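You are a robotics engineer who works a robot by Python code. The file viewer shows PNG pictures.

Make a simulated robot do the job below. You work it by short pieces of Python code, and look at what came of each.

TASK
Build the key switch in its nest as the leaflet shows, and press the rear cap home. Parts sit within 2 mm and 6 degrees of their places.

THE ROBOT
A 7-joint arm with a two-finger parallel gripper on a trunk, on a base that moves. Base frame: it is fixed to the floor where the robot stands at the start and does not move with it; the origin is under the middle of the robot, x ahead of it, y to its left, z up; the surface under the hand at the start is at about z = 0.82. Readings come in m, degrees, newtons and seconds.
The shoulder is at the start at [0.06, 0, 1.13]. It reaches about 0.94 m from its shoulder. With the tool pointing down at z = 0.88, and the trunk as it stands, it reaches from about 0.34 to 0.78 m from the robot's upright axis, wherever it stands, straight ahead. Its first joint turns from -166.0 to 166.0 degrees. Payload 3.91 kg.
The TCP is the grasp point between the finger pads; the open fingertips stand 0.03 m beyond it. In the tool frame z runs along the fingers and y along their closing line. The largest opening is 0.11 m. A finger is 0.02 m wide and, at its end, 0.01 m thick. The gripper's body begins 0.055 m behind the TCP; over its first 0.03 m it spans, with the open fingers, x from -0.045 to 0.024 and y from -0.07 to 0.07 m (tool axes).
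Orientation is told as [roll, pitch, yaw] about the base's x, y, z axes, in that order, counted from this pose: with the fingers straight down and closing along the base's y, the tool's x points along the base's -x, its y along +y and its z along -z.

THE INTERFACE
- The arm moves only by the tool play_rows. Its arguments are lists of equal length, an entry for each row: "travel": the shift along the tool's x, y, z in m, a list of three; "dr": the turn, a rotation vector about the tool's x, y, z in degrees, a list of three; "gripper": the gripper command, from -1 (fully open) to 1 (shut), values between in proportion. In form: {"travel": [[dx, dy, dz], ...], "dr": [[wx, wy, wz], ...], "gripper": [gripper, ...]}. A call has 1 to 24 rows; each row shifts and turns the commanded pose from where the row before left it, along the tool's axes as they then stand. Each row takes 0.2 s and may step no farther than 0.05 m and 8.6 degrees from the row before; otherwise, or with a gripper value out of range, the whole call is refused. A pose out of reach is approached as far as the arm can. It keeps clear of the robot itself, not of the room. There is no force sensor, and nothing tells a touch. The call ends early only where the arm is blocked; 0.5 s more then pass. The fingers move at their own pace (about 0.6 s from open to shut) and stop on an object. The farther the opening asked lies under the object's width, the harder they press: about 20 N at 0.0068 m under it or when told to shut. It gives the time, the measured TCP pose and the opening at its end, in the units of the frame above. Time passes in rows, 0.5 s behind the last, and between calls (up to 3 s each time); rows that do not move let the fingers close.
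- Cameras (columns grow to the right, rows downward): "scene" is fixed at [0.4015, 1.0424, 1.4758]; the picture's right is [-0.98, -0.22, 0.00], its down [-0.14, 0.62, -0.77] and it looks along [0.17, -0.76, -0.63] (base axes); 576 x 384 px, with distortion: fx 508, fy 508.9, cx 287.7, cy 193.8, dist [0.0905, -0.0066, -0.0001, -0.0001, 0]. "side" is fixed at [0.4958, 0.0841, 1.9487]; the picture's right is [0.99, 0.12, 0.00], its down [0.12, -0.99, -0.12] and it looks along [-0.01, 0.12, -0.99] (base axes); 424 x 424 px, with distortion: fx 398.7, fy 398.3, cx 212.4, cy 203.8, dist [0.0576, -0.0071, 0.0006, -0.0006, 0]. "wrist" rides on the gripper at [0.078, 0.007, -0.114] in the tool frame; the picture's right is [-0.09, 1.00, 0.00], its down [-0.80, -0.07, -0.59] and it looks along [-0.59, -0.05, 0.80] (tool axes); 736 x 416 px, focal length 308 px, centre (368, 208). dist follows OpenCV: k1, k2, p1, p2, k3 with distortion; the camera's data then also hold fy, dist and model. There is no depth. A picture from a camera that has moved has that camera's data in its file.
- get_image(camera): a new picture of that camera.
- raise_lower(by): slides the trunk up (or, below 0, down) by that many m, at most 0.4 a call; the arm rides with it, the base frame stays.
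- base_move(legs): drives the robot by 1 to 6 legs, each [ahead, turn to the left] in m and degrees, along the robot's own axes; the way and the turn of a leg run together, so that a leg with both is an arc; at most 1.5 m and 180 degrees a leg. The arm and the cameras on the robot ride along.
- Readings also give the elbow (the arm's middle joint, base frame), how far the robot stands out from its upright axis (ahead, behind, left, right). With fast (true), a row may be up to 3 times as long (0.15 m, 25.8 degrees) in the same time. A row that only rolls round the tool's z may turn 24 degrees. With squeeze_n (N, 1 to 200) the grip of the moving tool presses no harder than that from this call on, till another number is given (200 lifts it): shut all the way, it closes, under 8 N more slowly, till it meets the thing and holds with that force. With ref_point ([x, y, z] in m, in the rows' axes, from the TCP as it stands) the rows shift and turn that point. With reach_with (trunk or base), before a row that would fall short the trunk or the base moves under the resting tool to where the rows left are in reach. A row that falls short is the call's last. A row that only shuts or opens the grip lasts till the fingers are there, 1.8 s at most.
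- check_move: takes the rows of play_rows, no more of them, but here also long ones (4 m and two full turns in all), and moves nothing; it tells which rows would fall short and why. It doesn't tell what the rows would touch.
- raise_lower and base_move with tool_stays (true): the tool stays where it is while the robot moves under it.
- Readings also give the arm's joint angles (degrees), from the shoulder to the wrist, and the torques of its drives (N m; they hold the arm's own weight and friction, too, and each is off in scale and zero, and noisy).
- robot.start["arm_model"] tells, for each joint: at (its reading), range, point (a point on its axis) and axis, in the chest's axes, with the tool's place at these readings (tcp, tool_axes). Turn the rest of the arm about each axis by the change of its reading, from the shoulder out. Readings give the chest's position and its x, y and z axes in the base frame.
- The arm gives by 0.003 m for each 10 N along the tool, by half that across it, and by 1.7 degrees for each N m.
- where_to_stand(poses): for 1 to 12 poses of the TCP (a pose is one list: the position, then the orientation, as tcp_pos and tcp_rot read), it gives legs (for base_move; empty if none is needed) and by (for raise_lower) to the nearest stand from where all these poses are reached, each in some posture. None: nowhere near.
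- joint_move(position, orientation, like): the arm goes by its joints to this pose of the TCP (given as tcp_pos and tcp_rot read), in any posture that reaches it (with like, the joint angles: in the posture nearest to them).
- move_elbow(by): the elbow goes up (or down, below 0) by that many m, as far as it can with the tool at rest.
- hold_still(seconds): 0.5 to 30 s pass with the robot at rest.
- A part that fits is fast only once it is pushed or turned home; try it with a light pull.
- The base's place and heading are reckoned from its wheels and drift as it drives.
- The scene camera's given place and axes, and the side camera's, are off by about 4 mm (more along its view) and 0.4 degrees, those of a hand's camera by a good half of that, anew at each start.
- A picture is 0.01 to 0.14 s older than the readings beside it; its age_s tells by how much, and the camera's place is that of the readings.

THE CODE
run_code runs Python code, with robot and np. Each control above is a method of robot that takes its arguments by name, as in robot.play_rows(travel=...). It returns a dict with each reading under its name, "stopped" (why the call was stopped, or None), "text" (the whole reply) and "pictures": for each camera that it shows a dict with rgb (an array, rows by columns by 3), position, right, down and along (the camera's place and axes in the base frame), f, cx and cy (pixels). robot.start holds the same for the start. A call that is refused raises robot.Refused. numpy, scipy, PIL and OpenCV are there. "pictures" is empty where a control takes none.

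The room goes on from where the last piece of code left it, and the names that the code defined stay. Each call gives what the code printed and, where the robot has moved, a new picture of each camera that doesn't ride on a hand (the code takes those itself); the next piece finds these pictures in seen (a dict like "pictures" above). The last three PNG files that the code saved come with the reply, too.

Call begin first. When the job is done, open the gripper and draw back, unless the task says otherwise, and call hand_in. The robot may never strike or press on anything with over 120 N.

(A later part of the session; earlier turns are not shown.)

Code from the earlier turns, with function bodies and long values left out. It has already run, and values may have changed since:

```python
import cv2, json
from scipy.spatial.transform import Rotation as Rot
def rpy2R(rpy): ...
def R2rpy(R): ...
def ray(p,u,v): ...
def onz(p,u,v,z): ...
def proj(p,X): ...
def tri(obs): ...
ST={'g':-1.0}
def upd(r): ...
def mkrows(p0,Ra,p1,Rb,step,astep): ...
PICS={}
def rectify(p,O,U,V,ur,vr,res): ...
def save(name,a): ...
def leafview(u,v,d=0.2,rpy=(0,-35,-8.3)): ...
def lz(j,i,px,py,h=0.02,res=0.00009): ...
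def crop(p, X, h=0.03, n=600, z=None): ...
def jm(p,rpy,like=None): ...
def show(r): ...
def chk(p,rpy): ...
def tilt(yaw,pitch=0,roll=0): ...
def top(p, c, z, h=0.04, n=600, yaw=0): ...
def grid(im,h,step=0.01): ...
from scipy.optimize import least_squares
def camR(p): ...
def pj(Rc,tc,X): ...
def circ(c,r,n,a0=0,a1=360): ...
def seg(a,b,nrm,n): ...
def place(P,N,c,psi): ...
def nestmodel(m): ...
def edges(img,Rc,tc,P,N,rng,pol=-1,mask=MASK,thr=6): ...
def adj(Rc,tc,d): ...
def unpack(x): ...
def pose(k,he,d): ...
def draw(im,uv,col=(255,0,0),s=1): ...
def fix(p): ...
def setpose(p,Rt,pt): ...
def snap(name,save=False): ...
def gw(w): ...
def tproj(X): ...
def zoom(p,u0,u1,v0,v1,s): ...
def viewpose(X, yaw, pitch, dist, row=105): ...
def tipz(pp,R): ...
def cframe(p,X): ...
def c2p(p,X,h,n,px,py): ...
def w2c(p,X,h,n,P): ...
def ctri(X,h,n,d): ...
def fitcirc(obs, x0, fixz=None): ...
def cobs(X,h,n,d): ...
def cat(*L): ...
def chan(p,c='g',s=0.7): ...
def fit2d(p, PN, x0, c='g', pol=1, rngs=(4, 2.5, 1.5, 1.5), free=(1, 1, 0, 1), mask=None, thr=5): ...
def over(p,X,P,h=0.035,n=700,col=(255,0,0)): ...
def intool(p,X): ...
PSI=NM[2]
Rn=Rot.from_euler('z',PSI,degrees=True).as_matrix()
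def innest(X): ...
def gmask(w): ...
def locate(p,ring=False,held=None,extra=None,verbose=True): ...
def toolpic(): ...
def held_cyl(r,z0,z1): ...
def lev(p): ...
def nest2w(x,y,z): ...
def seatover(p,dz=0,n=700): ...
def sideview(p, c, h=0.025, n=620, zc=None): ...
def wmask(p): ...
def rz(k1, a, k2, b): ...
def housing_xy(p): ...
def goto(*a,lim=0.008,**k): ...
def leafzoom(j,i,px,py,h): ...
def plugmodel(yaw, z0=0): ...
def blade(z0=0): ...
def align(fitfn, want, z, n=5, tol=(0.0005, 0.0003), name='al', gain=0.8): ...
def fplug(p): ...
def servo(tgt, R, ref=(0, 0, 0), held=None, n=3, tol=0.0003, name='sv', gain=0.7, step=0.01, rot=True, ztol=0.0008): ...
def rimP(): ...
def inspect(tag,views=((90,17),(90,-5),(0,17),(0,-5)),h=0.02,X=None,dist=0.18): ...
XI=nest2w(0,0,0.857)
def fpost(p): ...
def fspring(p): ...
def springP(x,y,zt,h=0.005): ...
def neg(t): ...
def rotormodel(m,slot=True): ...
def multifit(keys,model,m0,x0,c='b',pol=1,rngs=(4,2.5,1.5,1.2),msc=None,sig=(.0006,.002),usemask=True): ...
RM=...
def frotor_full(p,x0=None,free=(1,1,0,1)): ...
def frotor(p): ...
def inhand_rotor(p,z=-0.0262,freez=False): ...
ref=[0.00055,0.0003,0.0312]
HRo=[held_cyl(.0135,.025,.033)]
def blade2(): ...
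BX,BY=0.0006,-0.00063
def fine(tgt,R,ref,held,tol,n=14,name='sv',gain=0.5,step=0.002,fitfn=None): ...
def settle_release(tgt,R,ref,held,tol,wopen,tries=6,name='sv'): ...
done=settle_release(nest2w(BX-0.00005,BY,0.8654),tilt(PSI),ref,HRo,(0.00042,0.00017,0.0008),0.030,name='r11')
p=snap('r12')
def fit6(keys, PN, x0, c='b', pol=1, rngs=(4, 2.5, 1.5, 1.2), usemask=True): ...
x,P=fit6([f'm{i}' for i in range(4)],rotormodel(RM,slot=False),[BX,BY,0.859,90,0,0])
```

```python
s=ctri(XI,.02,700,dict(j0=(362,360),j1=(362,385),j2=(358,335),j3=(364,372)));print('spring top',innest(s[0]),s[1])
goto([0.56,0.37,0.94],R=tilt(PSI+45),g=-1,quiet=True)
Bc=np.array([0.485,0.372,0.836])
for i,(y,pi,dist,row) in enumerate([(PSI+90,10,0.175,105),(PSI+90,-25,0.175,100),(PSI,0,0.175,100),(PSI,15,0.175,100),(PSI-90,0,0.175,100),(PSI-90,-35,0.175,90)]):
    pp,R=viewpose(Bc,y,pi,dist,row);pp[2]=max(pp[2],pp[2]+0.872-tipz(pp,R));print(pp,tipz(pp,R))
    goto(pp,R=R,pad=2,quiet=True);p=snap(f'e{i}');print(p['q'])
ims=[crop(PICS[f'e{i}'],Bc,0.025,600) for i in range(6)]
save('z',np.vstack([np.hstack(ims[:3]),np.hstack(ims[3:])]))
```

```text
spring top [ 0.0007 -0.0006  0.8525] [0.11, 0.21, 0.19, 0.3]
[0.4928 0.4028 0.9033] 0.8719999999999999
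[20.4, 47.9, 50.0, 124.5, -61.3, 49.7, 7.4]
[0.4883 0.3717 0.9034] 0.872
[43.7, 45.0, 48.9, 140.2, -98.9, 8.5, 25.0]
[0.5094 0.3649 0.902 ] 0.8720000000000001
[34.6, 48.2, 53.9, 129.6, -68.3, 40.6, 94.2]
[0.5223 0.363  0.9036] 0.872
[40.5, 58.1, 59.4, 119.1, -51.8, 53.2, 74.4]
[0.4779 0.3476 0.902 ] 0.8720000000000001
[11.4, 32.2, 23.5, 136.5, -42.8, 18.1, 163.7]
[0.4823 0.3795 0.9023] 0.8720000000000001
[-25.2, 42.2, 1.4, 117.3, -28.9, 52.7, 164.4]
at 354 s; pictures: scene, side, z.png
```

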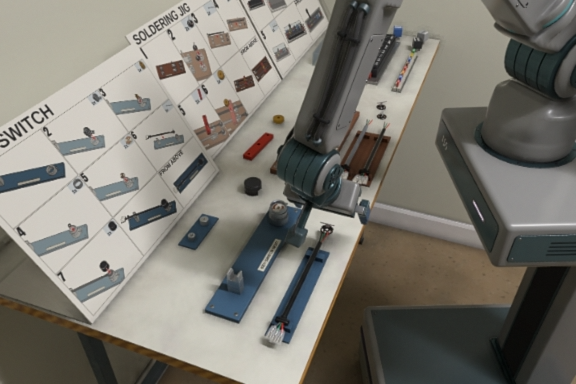

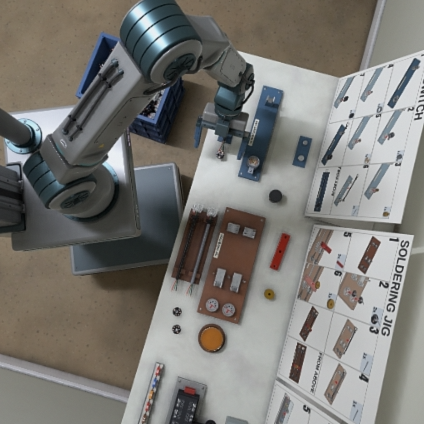

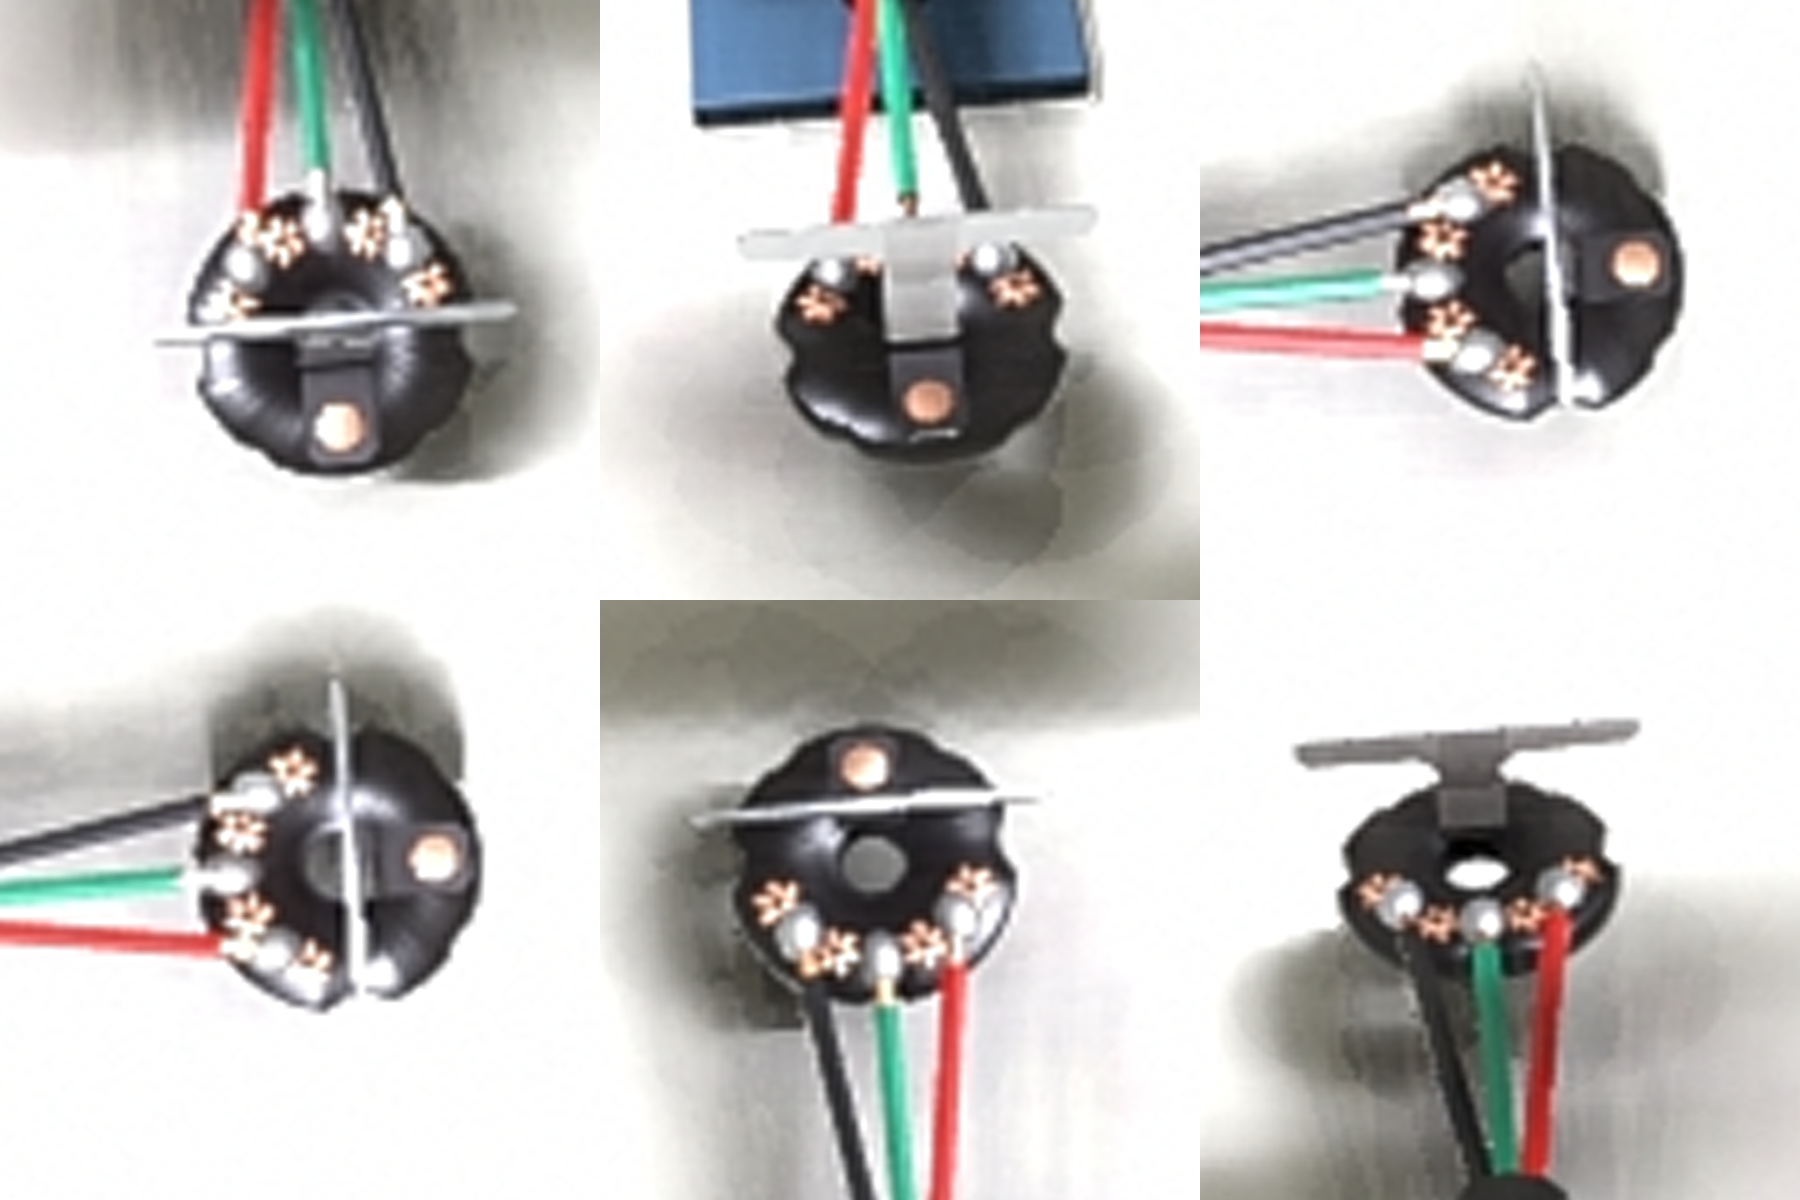

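```python
F_={'rivet':dict(e0=(340,426),e1=(328,399),e2=(435,262),e3=(435,256),e4=(264,165)),
'A':dict(e0=(229,302),e1=(216,300),e2=(311,370),e3=(311,362),e4=(370,286),e5=(378,272)),
'B':dict(e0=(282,240),e2=(249,323),e3=(249,314),e4=(324,343),e5=(326,314)),
'C':dict(e0=(366,235),e2=(242,238),e3=(240,227),e4=(239,347),e5=(238,322)),
'D':dict(e0=(426,286),e1=(413,289),e2=(293,178),e3=(292,169),e4=(175,302),e5=(179,291)),
'bar1':dict(e0=(153,343),e1=(139,243),e4=(443,199),e5=(441,127)),'bar2':dict(e0=(517,311),e1=(498,213),e4=(92,222),e5=(96,156))}
LF={}
for k,v in F_.items():
    X,e=ctri(Bc,.025,600,v);LF[k]=X;print(k,X,innest(X),e)
goto([0.50,0.42,0.94],R=tilt(PSI-50),quiet=True)
jm([0.50,0.44,0.95],[0,0,PSI],like=[-20,30,0,120,0,30,45])
for i,(X,y,pi,dist,row) in enumerate([([0.498,0.45,0.836],PSI,10,0.19,100),([0.498,0.45,0.836],PSI,-12,0.19,70),([0.512,0.55,0.836],PSI,10,0.2,100),([0.512,0.55,0.836],PSI,-20,0.2,70),([0.607,0.53,0.86],PSI,15,0.19,100),([0.607,0.53,0.86],PSI+90,0,0.19,100),([0.607,0.53,0.86],PSI+90,-35,0.19,90)]):
    pp,R=viewpose(X,y,pi,dist,row);pp[2]=max(pp[2],pp[2]+(0.868 if i<2 else 0.89)-tipz(pp,R))
    goto(pp,R=R,pad=2,quiet=True);p=snap(f'g{i}');print(pp,p['q'])
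save('z',np.vstack([zoom(PICS[f'g{i}'],0,736,0,170,2.5) for i in range(4)]))
FK=nest2w(0,0.176,0.86)
save('z2',np.hstack([crop(PICS[f'g{i}'],FK,0.03,600) for i in(4,5,6)]))
```

```text
rivet [0.4854 0.3605 0.8373] [-0.0957 -0.0092  0.8373] [0.62, 0.71, 0.19, 0.63, 0.29]
A [0.4789 0.3726 0.8377] [-0.104   0.0019  0.8377] [0.53, 0.85, 0.29, 0.95, 0.34, 0.56]
B [0.4842 0.3767 0.838 ] [-0.0993  0.0067  0.838 ] [0.56, 0.62, 0.67, 0.12, 0.41]
C [0.4912 0.3756 0.8381] [-0.0922  0.0066  0.8381] [0.36, 0.43, 0.74, 0.36, 0.35]
D [0.495  0.3702 0.8374] [-0.0876  0.0019  0.8374] [0.52, 0.97, 0.05, 0.65, 0.14, 0.42]
bar1 [0.4726 0.3701 0.8493] [-0.1098 -0.0016  0.8493] [0.21, 0.43, 0.65, 0.54]
bar2 [0.5001 0.3658 0.8495] [-0.0819 -0.0017  0.8495] [0.64, 0.4, 0.13, 0.42]
t 358.1 pos [0.5023, 0.4397, 0.9505] rot [-0.2, 0.0, -8.5] err [ 2.3 -0.3  0.5] [-0.2   0.03  0.1 ] w 0.1097 stop None q [-19.1, 27.8, 1.2, 124.6, -1.6, 27.7, 44.9] tq [-0.04, -11.13, 0.06, -3.31, -0.02, 0.08, -0.04]
[0.5296 0.4422 0.8994] [-9.7, 39.9, 6.8, 114.3, 3.3, 33.9, 35.6]
[0.5176 0.4427 0.9141] [-35.0, 33.3, -13.5, 127.5, -6.5, 12.0, 53.7]
[0.5424 0.5426 0.9213] [-19.8, 43.4, 5.8, 100.3, 5.2, 43.5, 43.5]
[0.5154 0.5453 0.9246] [-55.0, 38.6, -22.7, 117.1, -11.9, 17.1, 72.6]
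[0.6439 0.5214 0.9216] [-10.8, 53.0, 7.2, 79.7, 4.3, 59.1, 36.5]
[0.6131 0.5502 0.9281] [-7.9, 48.0, 21.8, 91.9, -23.3, 44.7, -26.8]
[0.6076 0.5111 0.932 ] [26.4, 51.0, 46.1, 113.8, -17.9, 9.3, -47.8]
at 370 s; pictures: scene, side, z.png, z2.png
```

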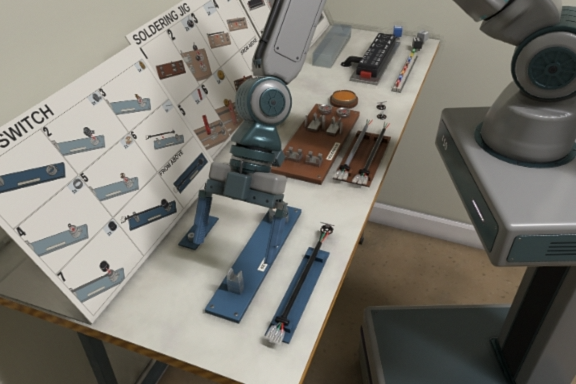

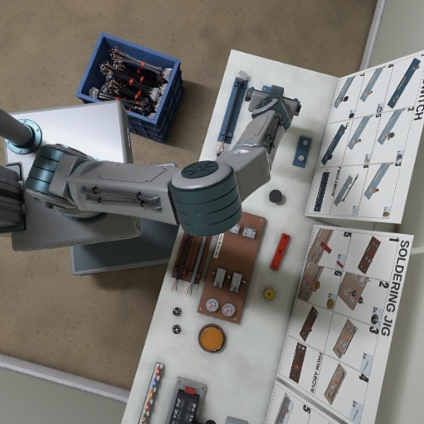

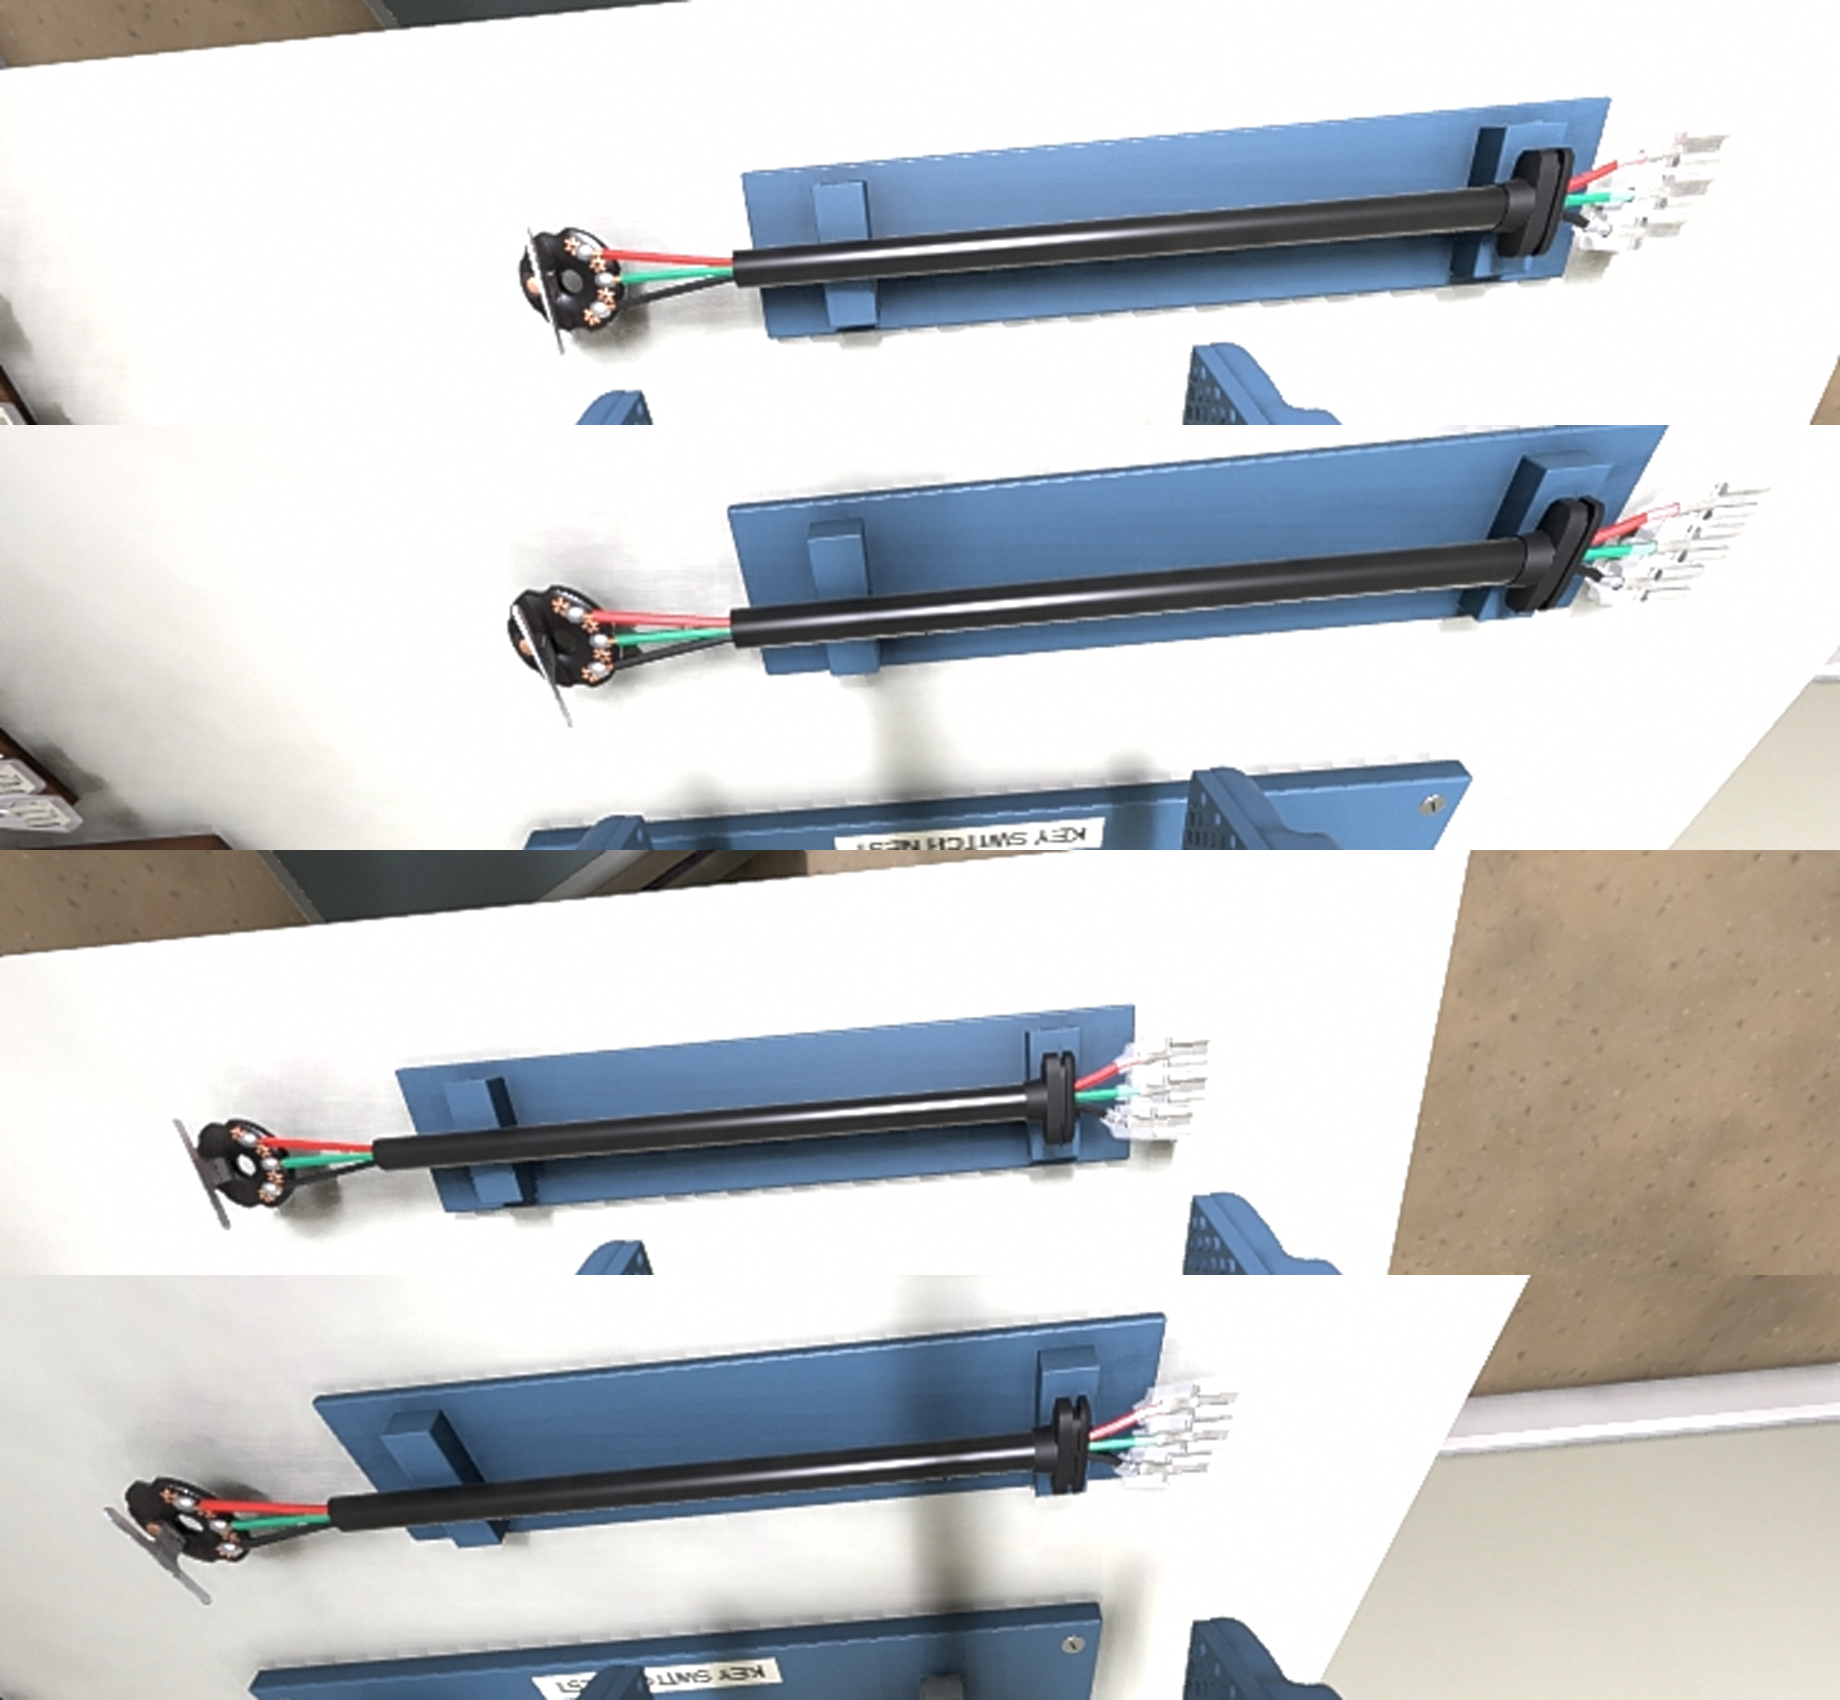

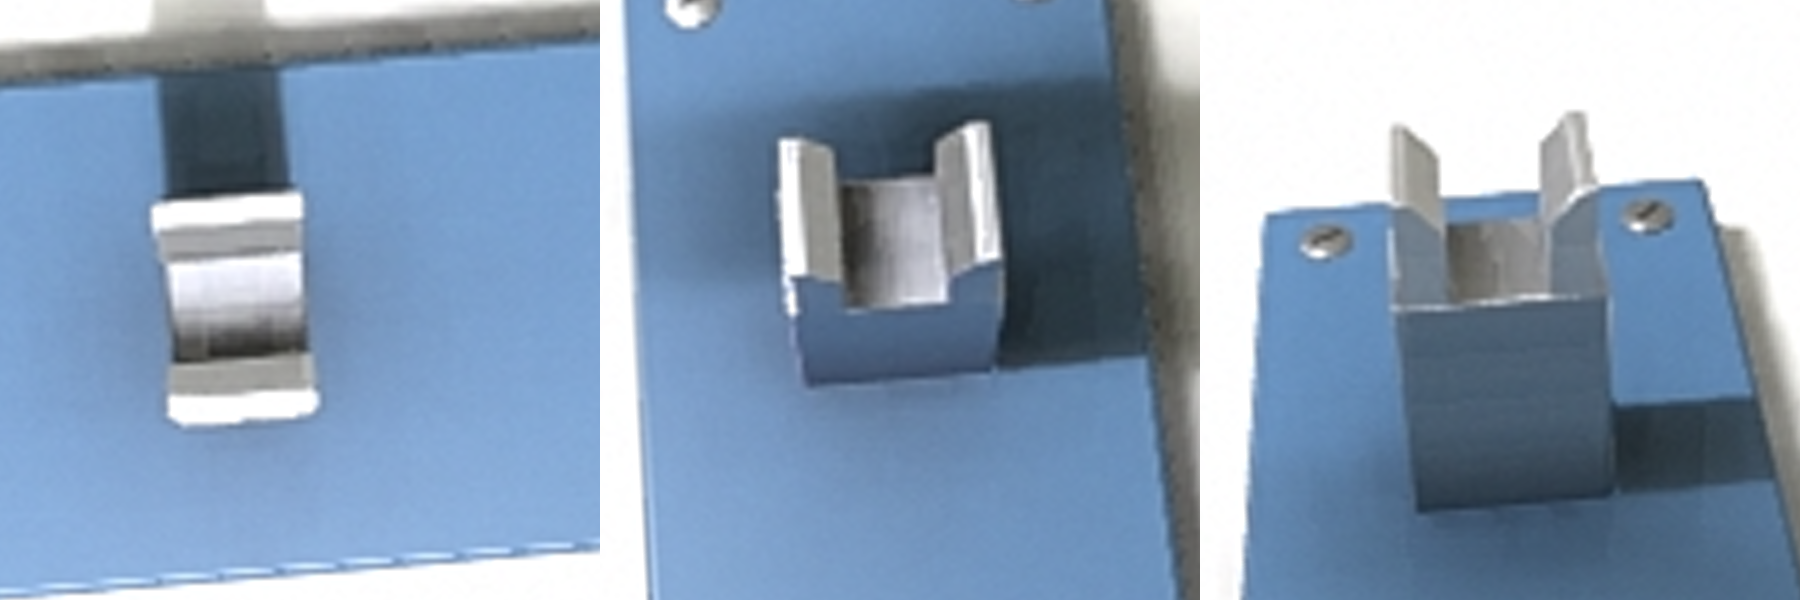

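```python
def ztri(d,s=2.5): return tri([(PICS[k],(v[0]+.5)/s-.5,(v[1]+.5)/s-.5) for k,v in d.items()])
A,e=ztri(dict(g0=(735,269),g1=(733,203),g2=(380,305),g3=(334,241)));print('sleeve a',innest(A),e)
B,e=ztri(dict(g0=(1503,205),g1=(1522,133),g2=(1027,253),g3=(1035,176)));print('sleeve b',innest(B),e)
for k in(4,5,6): locate(PICS[f'g{k}'],held=[(np.array([nest2w(x,y,z) for x in(-.011,.011) for y in(.168,.185) for z in(.829,.875)])-PICS[f'g{k}']['pt'])@PICS[f'g{k}']['Rt']]) if False else None
for nm,d in {'floorL':dict(g5=(245,308),g6=(248,304)),'floorR':dict(g5=(348,302),g6=(349,299)),'topL':dict(g5=(192,273),g6=(194,204)),'topR':dict(g5=(398,259),g6=(395,186)),'topLfar':dict(g5=(180,140),g6=(193,125)),'baseL':dict(g5=(205,385),g6=(217,512)),'baseR':dict(g5=(396,372),g6=(413,495))}.items():
    X,e=ctri(FK,.03,600,d);print(nm,innest(X),e)
# sleeve silhouette fit
def sleeve_edges(p,a,b,r,n=30,rng=3):
    t=np.linspace(0,1,n)[:,None];C=a*(1-t)+b*t;ax=(b-a)/np.linalg.norm(b-a)
    v=C-p['position'];N=np.cross(ax,v);N/=np.linalg.norm(N,axis=1)[:,None]
    return np.vstack([C+r*N,C-r*N]),np.vstack([N,-N]),np.tile(ax,(2*n,1))
out=[]
for k in['g0','g1']:
    p=PICS[k];im=zoom(p,180,700,20,150,3.5);P,_,_=sleeve_edges(p,A,B,0.004)
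    out.append(draw(im,proj(p,P)-[180,20],s=3.5))
save('z',np.vstack(out))
plate={'e2':[(485,275),(200,285),(325,420),(385,152)],'e3':[(482,270),(198,278),(320,408),(385,130)],'e4':[(265,125),(285,402),(135,280),(416,280)],'e0':[(330,474),(325,190),(188,320),(472,370)]}
x,e=fitcirc(cobs(Bc,.025,600,plate),[0.487,0.37,0.836,0.012],fixz=0.8358);print('plate',innest(x[:3]),x[3],e)
```

```text
sleeve a [-0.0956  0.0391  0.8397] [0.64, 0.79, 1.08, 0.87]
sleeve b [-0.0957  0.2104  0.8392] [0.65, 1.0, 1.06, 0.61]
floorL [-0.0054  0.1755  0.8604] [0.17, 0.17]
floorR [0.0048 0.1753 0.8602] [0.06, 0.06]
topL [-0.0098  0.1754  0.8734] [0.3, 0.3]
topR [0.0093 0.175  0.874 ] [0.29, 0.29]
topLfar [-0.0099  0.1888  0.8733] [0.54, 0.54]
baseL [-0.0107  0.1754  0.8312] [0.23, 0.23]
baseR [0.011  0.1749 0.8318] [0.05, 0.05]
plate [-0.0958 -0.0013  0.836 ] 0.011969202822570442 [ 0.3  -0.33  0.61 -0.46  0.   -0.2  -0.55  0.56  0.4   0.03 -0.41  0.15 -0.77  0.58 -0.2   0.29  0.  ]
at 370 s; pictures: z.png
```

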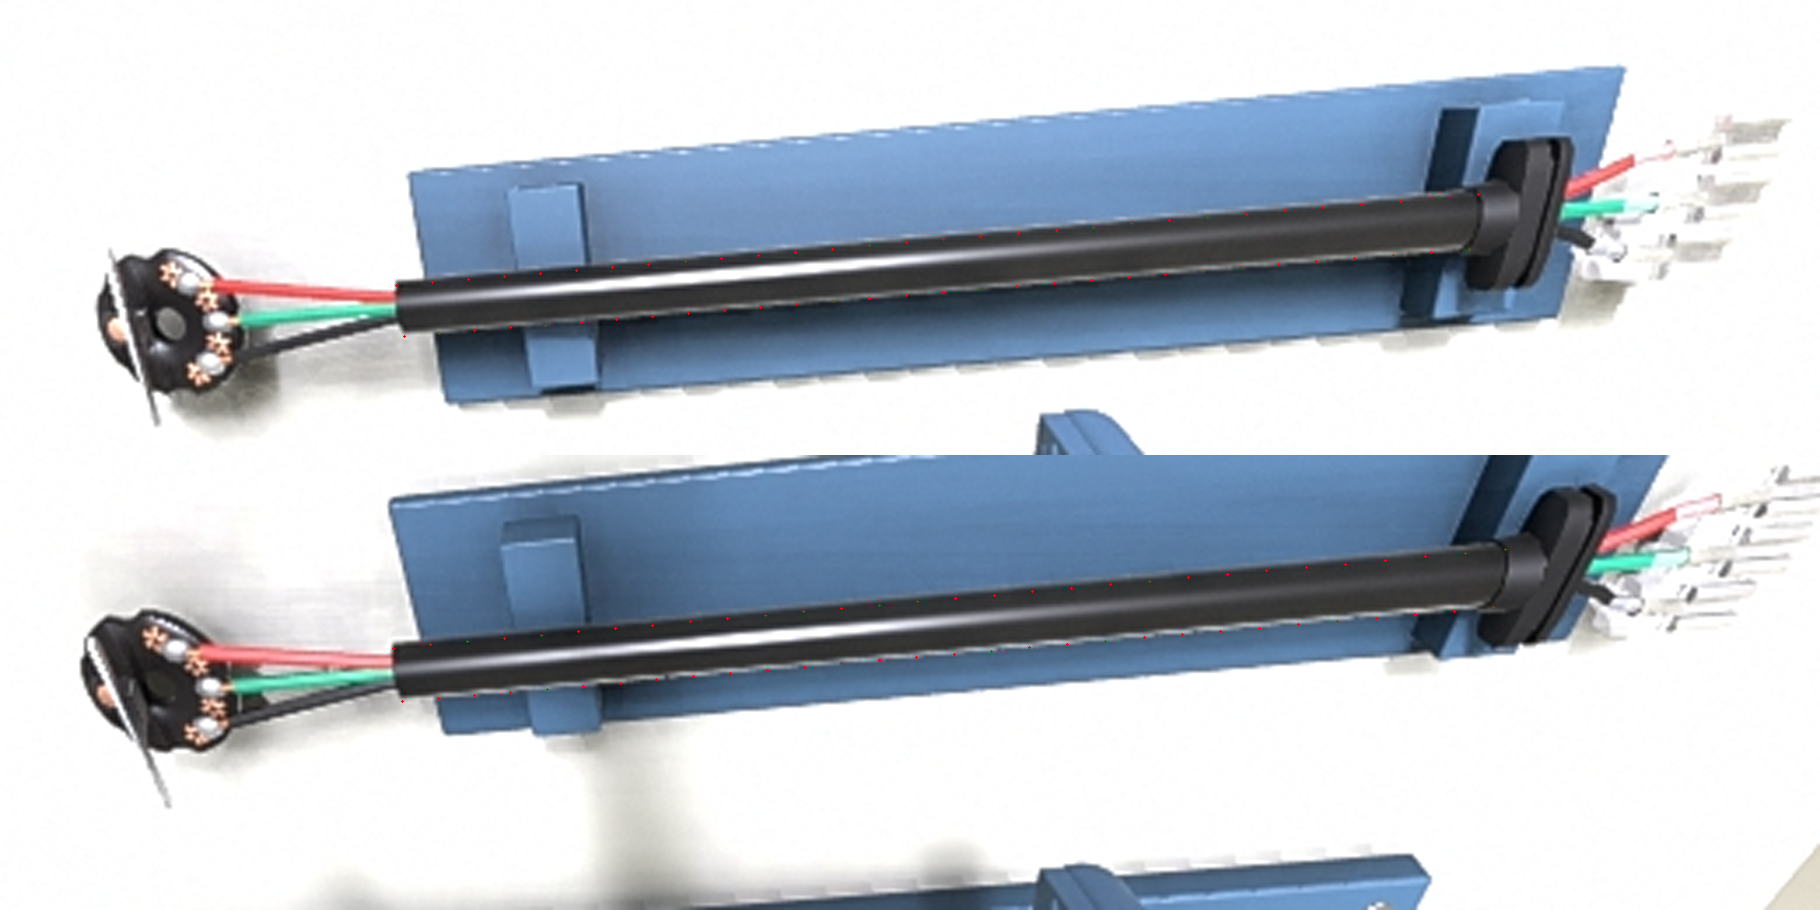

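```python
for d in(dict(g0=(814,184),g1=(808,111),g2=(445,240),g3=(385,162)),dict(g0=(865,181),g1=(862,108),g2=(490,236),g3=(437,159))):
    X,e=ztri(d);print('block',innest(X),e)
goto(nest2w(-0.03,0.12,0.95),R=tilt(PSI+90),quiet=True)
jm(nest2w(-0.0957,0.05,0.94),[0,0,PSI+90],like=[-10,30,0,125,0,25,-50])
goto(nest2w(-0.0957,0.045,0.885),g=gw(0.024),step=0.012,pad=2);p=snap('t0')
save('z',zoom(p,230,510,0,250,5))
```

```text
block [-0.1107  0.0588  0.8331] [1.72, 1.2, 1.81, 1.09]
block [-0.1103  0.0705  0.8326] [1.79, 1.14, 1.42, 1.46]
t 372.7 pos [0.4945, 0.4182, 0.9388] rot [-0.1, -0.4, 81.5] err [ 0.3 -0.8 -1.2] [ 0.38 -0.16  0.09] w 0.1097 stop None q [-15.2, 27.7, 3.3, 128.2, -3.5, 23.8, -45.4] tq [-0.76, -10.89, 0.04, -3.15, -0.04, 0.07, -0.01]
t 374.6 pos [0.4944, 0.4133, 0.8864] rot [0.0, -0.3, 81.4] err [ 0.9 -0.7  1.4] [ 0.3  -0.04 -0.  ] w 0.0856 stop None q [-15.4, 35.6, 2.3, 128.3, -4.7, 16.0, -44.8] tq [-1.04, -12.17, 0.16, -2.1, 0.12, 0.07, -0.01]
at 375 s; pictures: scene, side, z.png
```

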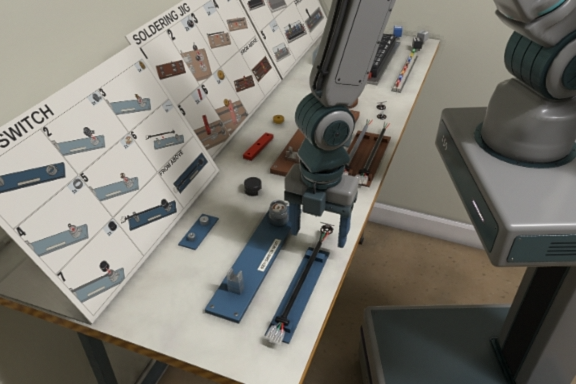

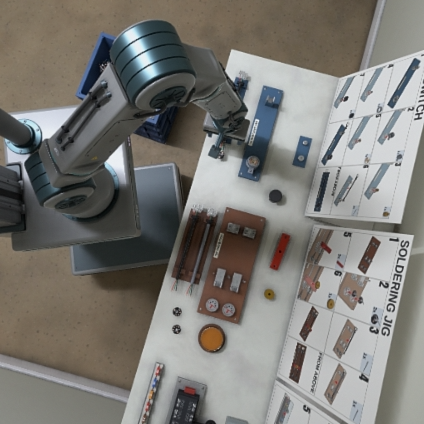

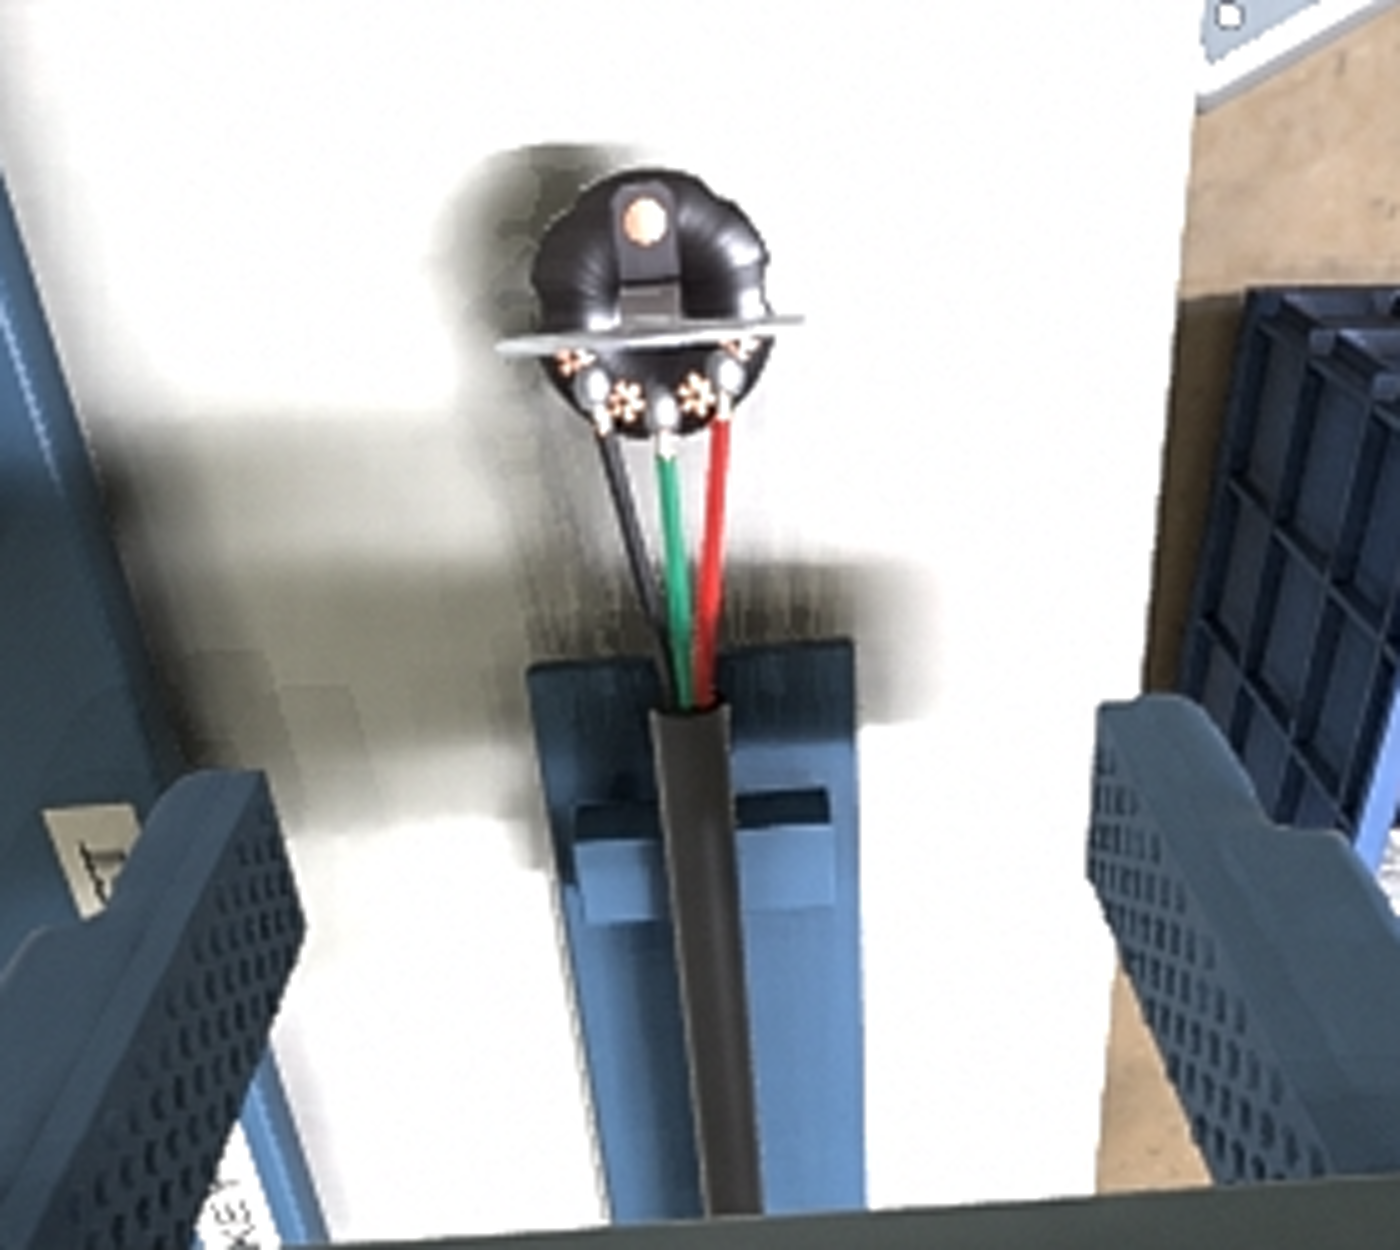

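```python
p=PICS['t0']
print('block near face',innest(onz(p,230+640/5-.4,803/5-.4,0.8245)),innest(onz(p,230+640/5-.4,837/5-.4,0.8352)))
LZ=0.8393
def leadmodel():
    # origin: plate centre at the sleeve's axis height; +x along the sleeve
    return cat(circ([0,0,-.0035],.0119,10,105,255),circ([0,0,-.0035],.0119,6,45,72),circ([0,0,-.0035],.0119,6,288,315),
               seg([.042,.004,0],[.058,.004,0],[0,1,0],6),seg([.042,-.004,0],[.058,-.004,0],[0,-1,0],6),seg([.06,.004,0],[.15,.004,0],[0,1,0],24),seg([.06,-.004,0],[.15,-.004,0],[0,-1,0],24))
L0=np.array(list(nest2w(-0.0957,-0.0013,LZ))+[PSI+90])
def flead_full(p):
    return fit2d(p,leadmodel(),L0,c='b',pol=1,free=(1,1,0,1),mask=gmask(p['w']),rngs=(4,2.5,1.5,1.2))
def flead(p):
    x,q=flead_full(p);a=np.radians(x[3]);print('   lead yaw - tool yaw',round(x[3]-R2rpy(p['Rt'])[2],2),q);return x[:3]+0.0468*np.array([np.cos(a),np.sin(a),0])
goto(g=gw(0.022),pad=4,squeeze_n=25)
p,X=align(flead,(0,0.0005),0.874,n=3)
p,X=align(flead,(0,0.0005),0.8630,n=5,tol=(0.0007,0.0004));show(ST['r'])
x,q=flead_full(p)
save('z',draw(zoom(p,230,510,0,250,5),proj(p,place(*leadmodel(),x[:3],x[3])[0])-[230,0],s=5))
```

```text
block near face [-0.0878  0.0588  0.8245] [-0.0882  0.0578  0.8352]
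t 378.4 pos [0.4941, 0.4138, 0.886] rot [-0.1, -0.1, 81.3] err [ 0.6 -0.2  1. ] [ 0.08 -0.11 -0.1 ] w 0.0217 stop None q [-15.5, 35.6, 2.2, 128.3, -4.7, 16.0, -44.6] tq [-0.56, -12.06, -0.08, -2.13, 0.05, 0.0, -0.05]
   lead yaw - tool yaw 0.24 (60, 82, 0.43)
align 0 part in tool mm [-0.9   1.67 46.59] z err -11.89
   lead yaw - tool yaw 0.11 (48, 82, 0.35)
align 1 part in tool mm [-1.43  0.37 33.59] z err 1.11
   lead yaw - tool yaw 0.27 (48, 82, 0.23)
align 2 part in tool mm [ 0.76  0.36 33.57] z err 1.13
   lead yaw - tool yaw 0.27 (48, 82, 0.22)
align 0 part in tool mm [ 0.76  0.37 33.57] z err -9.87
   lead yaw - tool yaw 0.14 (43, 82, 0.43)
align 1 part in tool mm [-0.51  0.18 24.99] z err -1.29
   lead yaw - tool yaw 0.13 (44, 82, 0.41)
align 2 part in tool mm [-0.12  0.17 23.34] z err 0.36
t 382.0 pos [0.4933, 0.4154, 0.8626] rot [-0.1, -0.1, 81.3] err [ 0.  -0.4 -0.5] [ 0.08 -0.11 -0.1 ] w 0.0217 stop None q [-16.2, 39.2, 1.8, 127.8, -5.0, 13.0, -44.1] tq [-1.07, -12.11, -0.12, -2.08, 0.06, -0.1, -0.01]
at 382 s; pictures: scene, side, z.png
```

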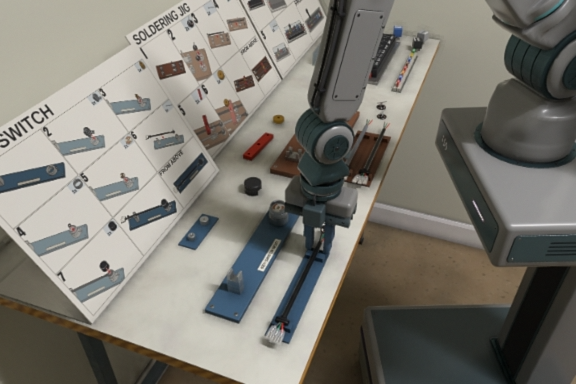

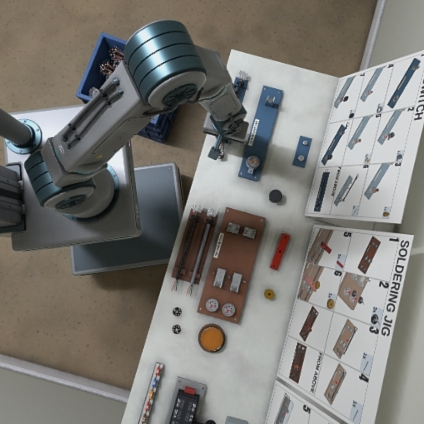

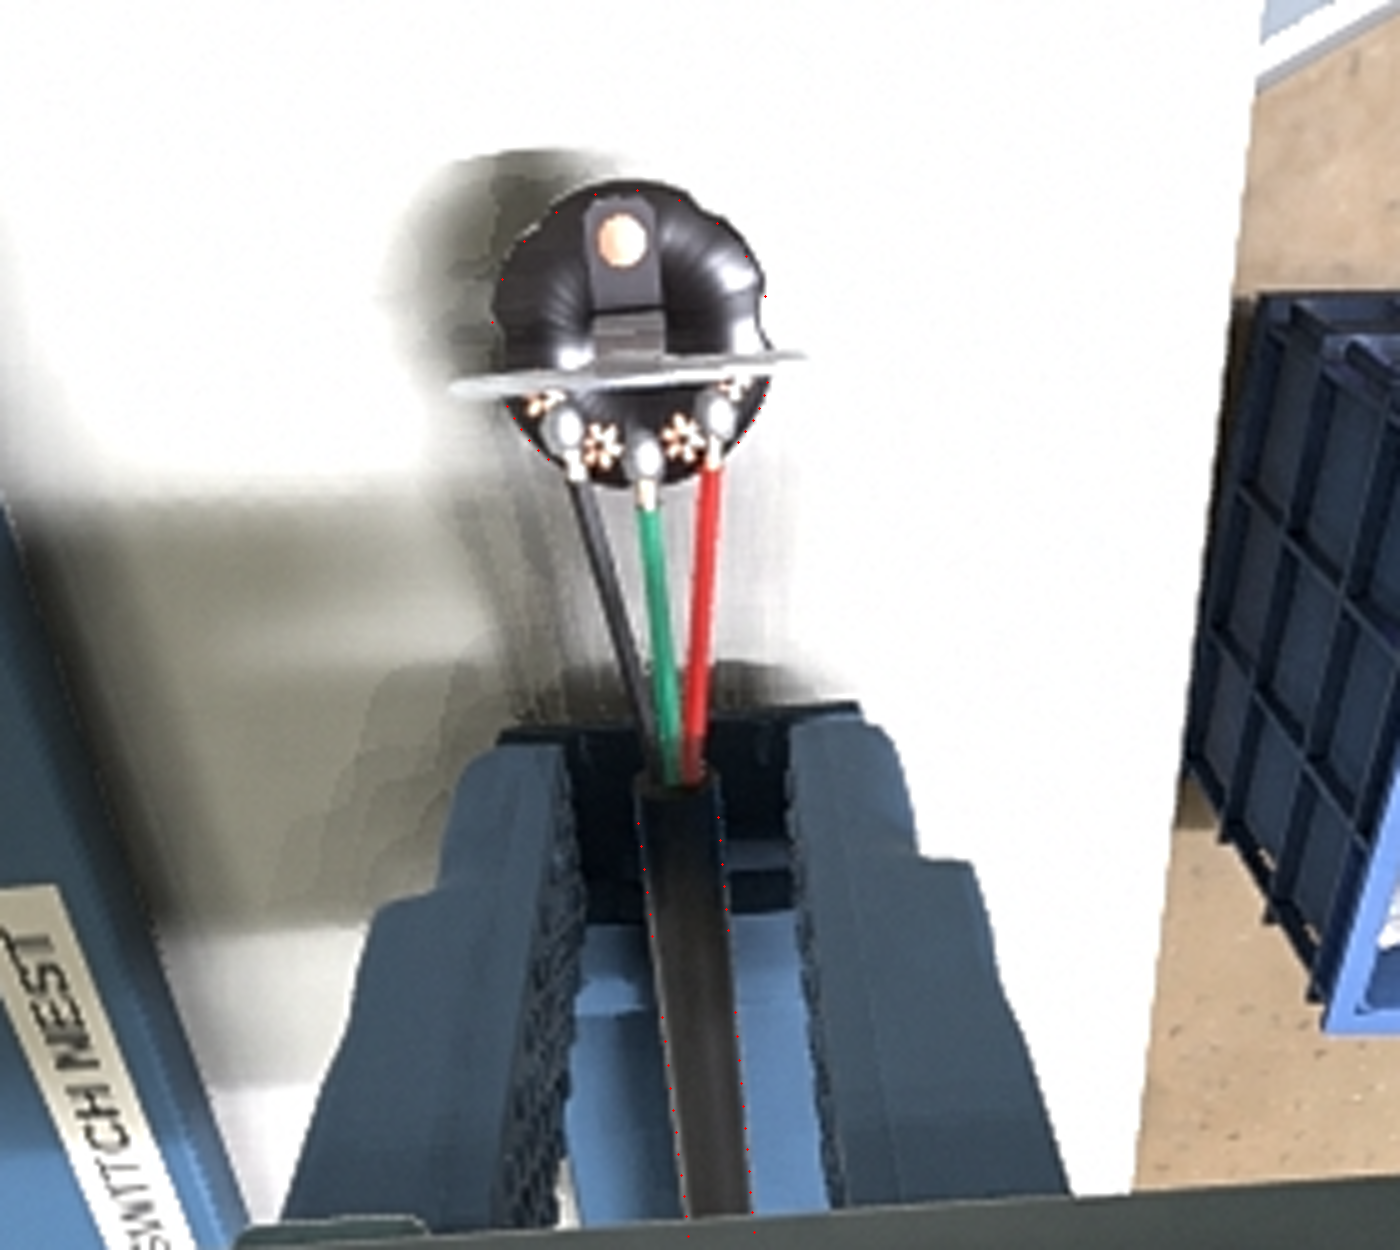

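```python
goto(g=gw(0.012),pad=2)
goto(g=1,pad=6);p=snap('t1');print(p['pt'])
goto(ST['cp']+[0,0,0.006],step=0.002,pad=1);snap('t2')
goto(ST['cp']+[0,0,0.024],step=0.004,pad=1);snap('t3')
save('z',np.hstack([zoom(PICS[k],300,440,0,250,4) for k in['t1','t2','t3']]))
sc=robot.get_image(camera='scene')['pictures']['scene']
save('z2',cv2.resize(sc['rgb'][170:370,200:400],None,fx=5,fy=5,interpolation=cv2.INTER_CUBIC))
```

```text
t 383.0 pos [0.4934, 0.4156, 0.8623] rot [-0.1, -0.1, 81.3] err [ 0.1 -0.2 -0.8] [ 0.08 -0.11 -0.1 ] w 0.0115 stop None q [-16.2, 39.2, 1.8, 127.7, -5.0, 13.0, -44.1] tq [-0.39, -12.67, -0.18, -1.93, 0.06, -0.01, -0.06]
t 384.8 pos [0.4934, 0.4157, 0.8623] rot [-0.1, -0.1, 81.3] err [ 0.1 -0.1 -0.8] [ 0.08 -0.11 -0.1 ] w 0.0076 stop None q [-16.3, 39.2, 1.8, 127.7, -4.9, 13.0, -44.1] tq [-0.65, -12.34, -0.03, -1.89, 0.06, 0.01, -0.03]
[0.4938 0.415  0.8623]
t 385.8 pos [0.4935, 0.4151, 0.8682] rot [-0.1, -0.1, 81.3] err [ 0.2 -0.7 -0.9] [ 0.08 -0.11 -0.1 ] w 0.0076 stop None q [-16.2, 38.4, 1.9, 127.8, -5.0, 13.7, -44.1] tq [0.09, -12.69, 0.01, -1.95, 0.02, 0.08, -0.07]
t 387.2 pos [0.4932, 0.4151, 0.8932] rot [-0.1, 0.0, 81.3] err [-0.1 -0.7  0.1] [-0.02 -0.1  -0.1 ] w 0.0076 stop None q [-15.7, 34.6, 2.5, 128.4, -4.9, 17.0, -44.2] tq [-0.16, -11.96, 0.06, -2.24, 0.07, 0.04, -0.04]
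at 387 s; pictures: scene, side, z.png, z2.png
```

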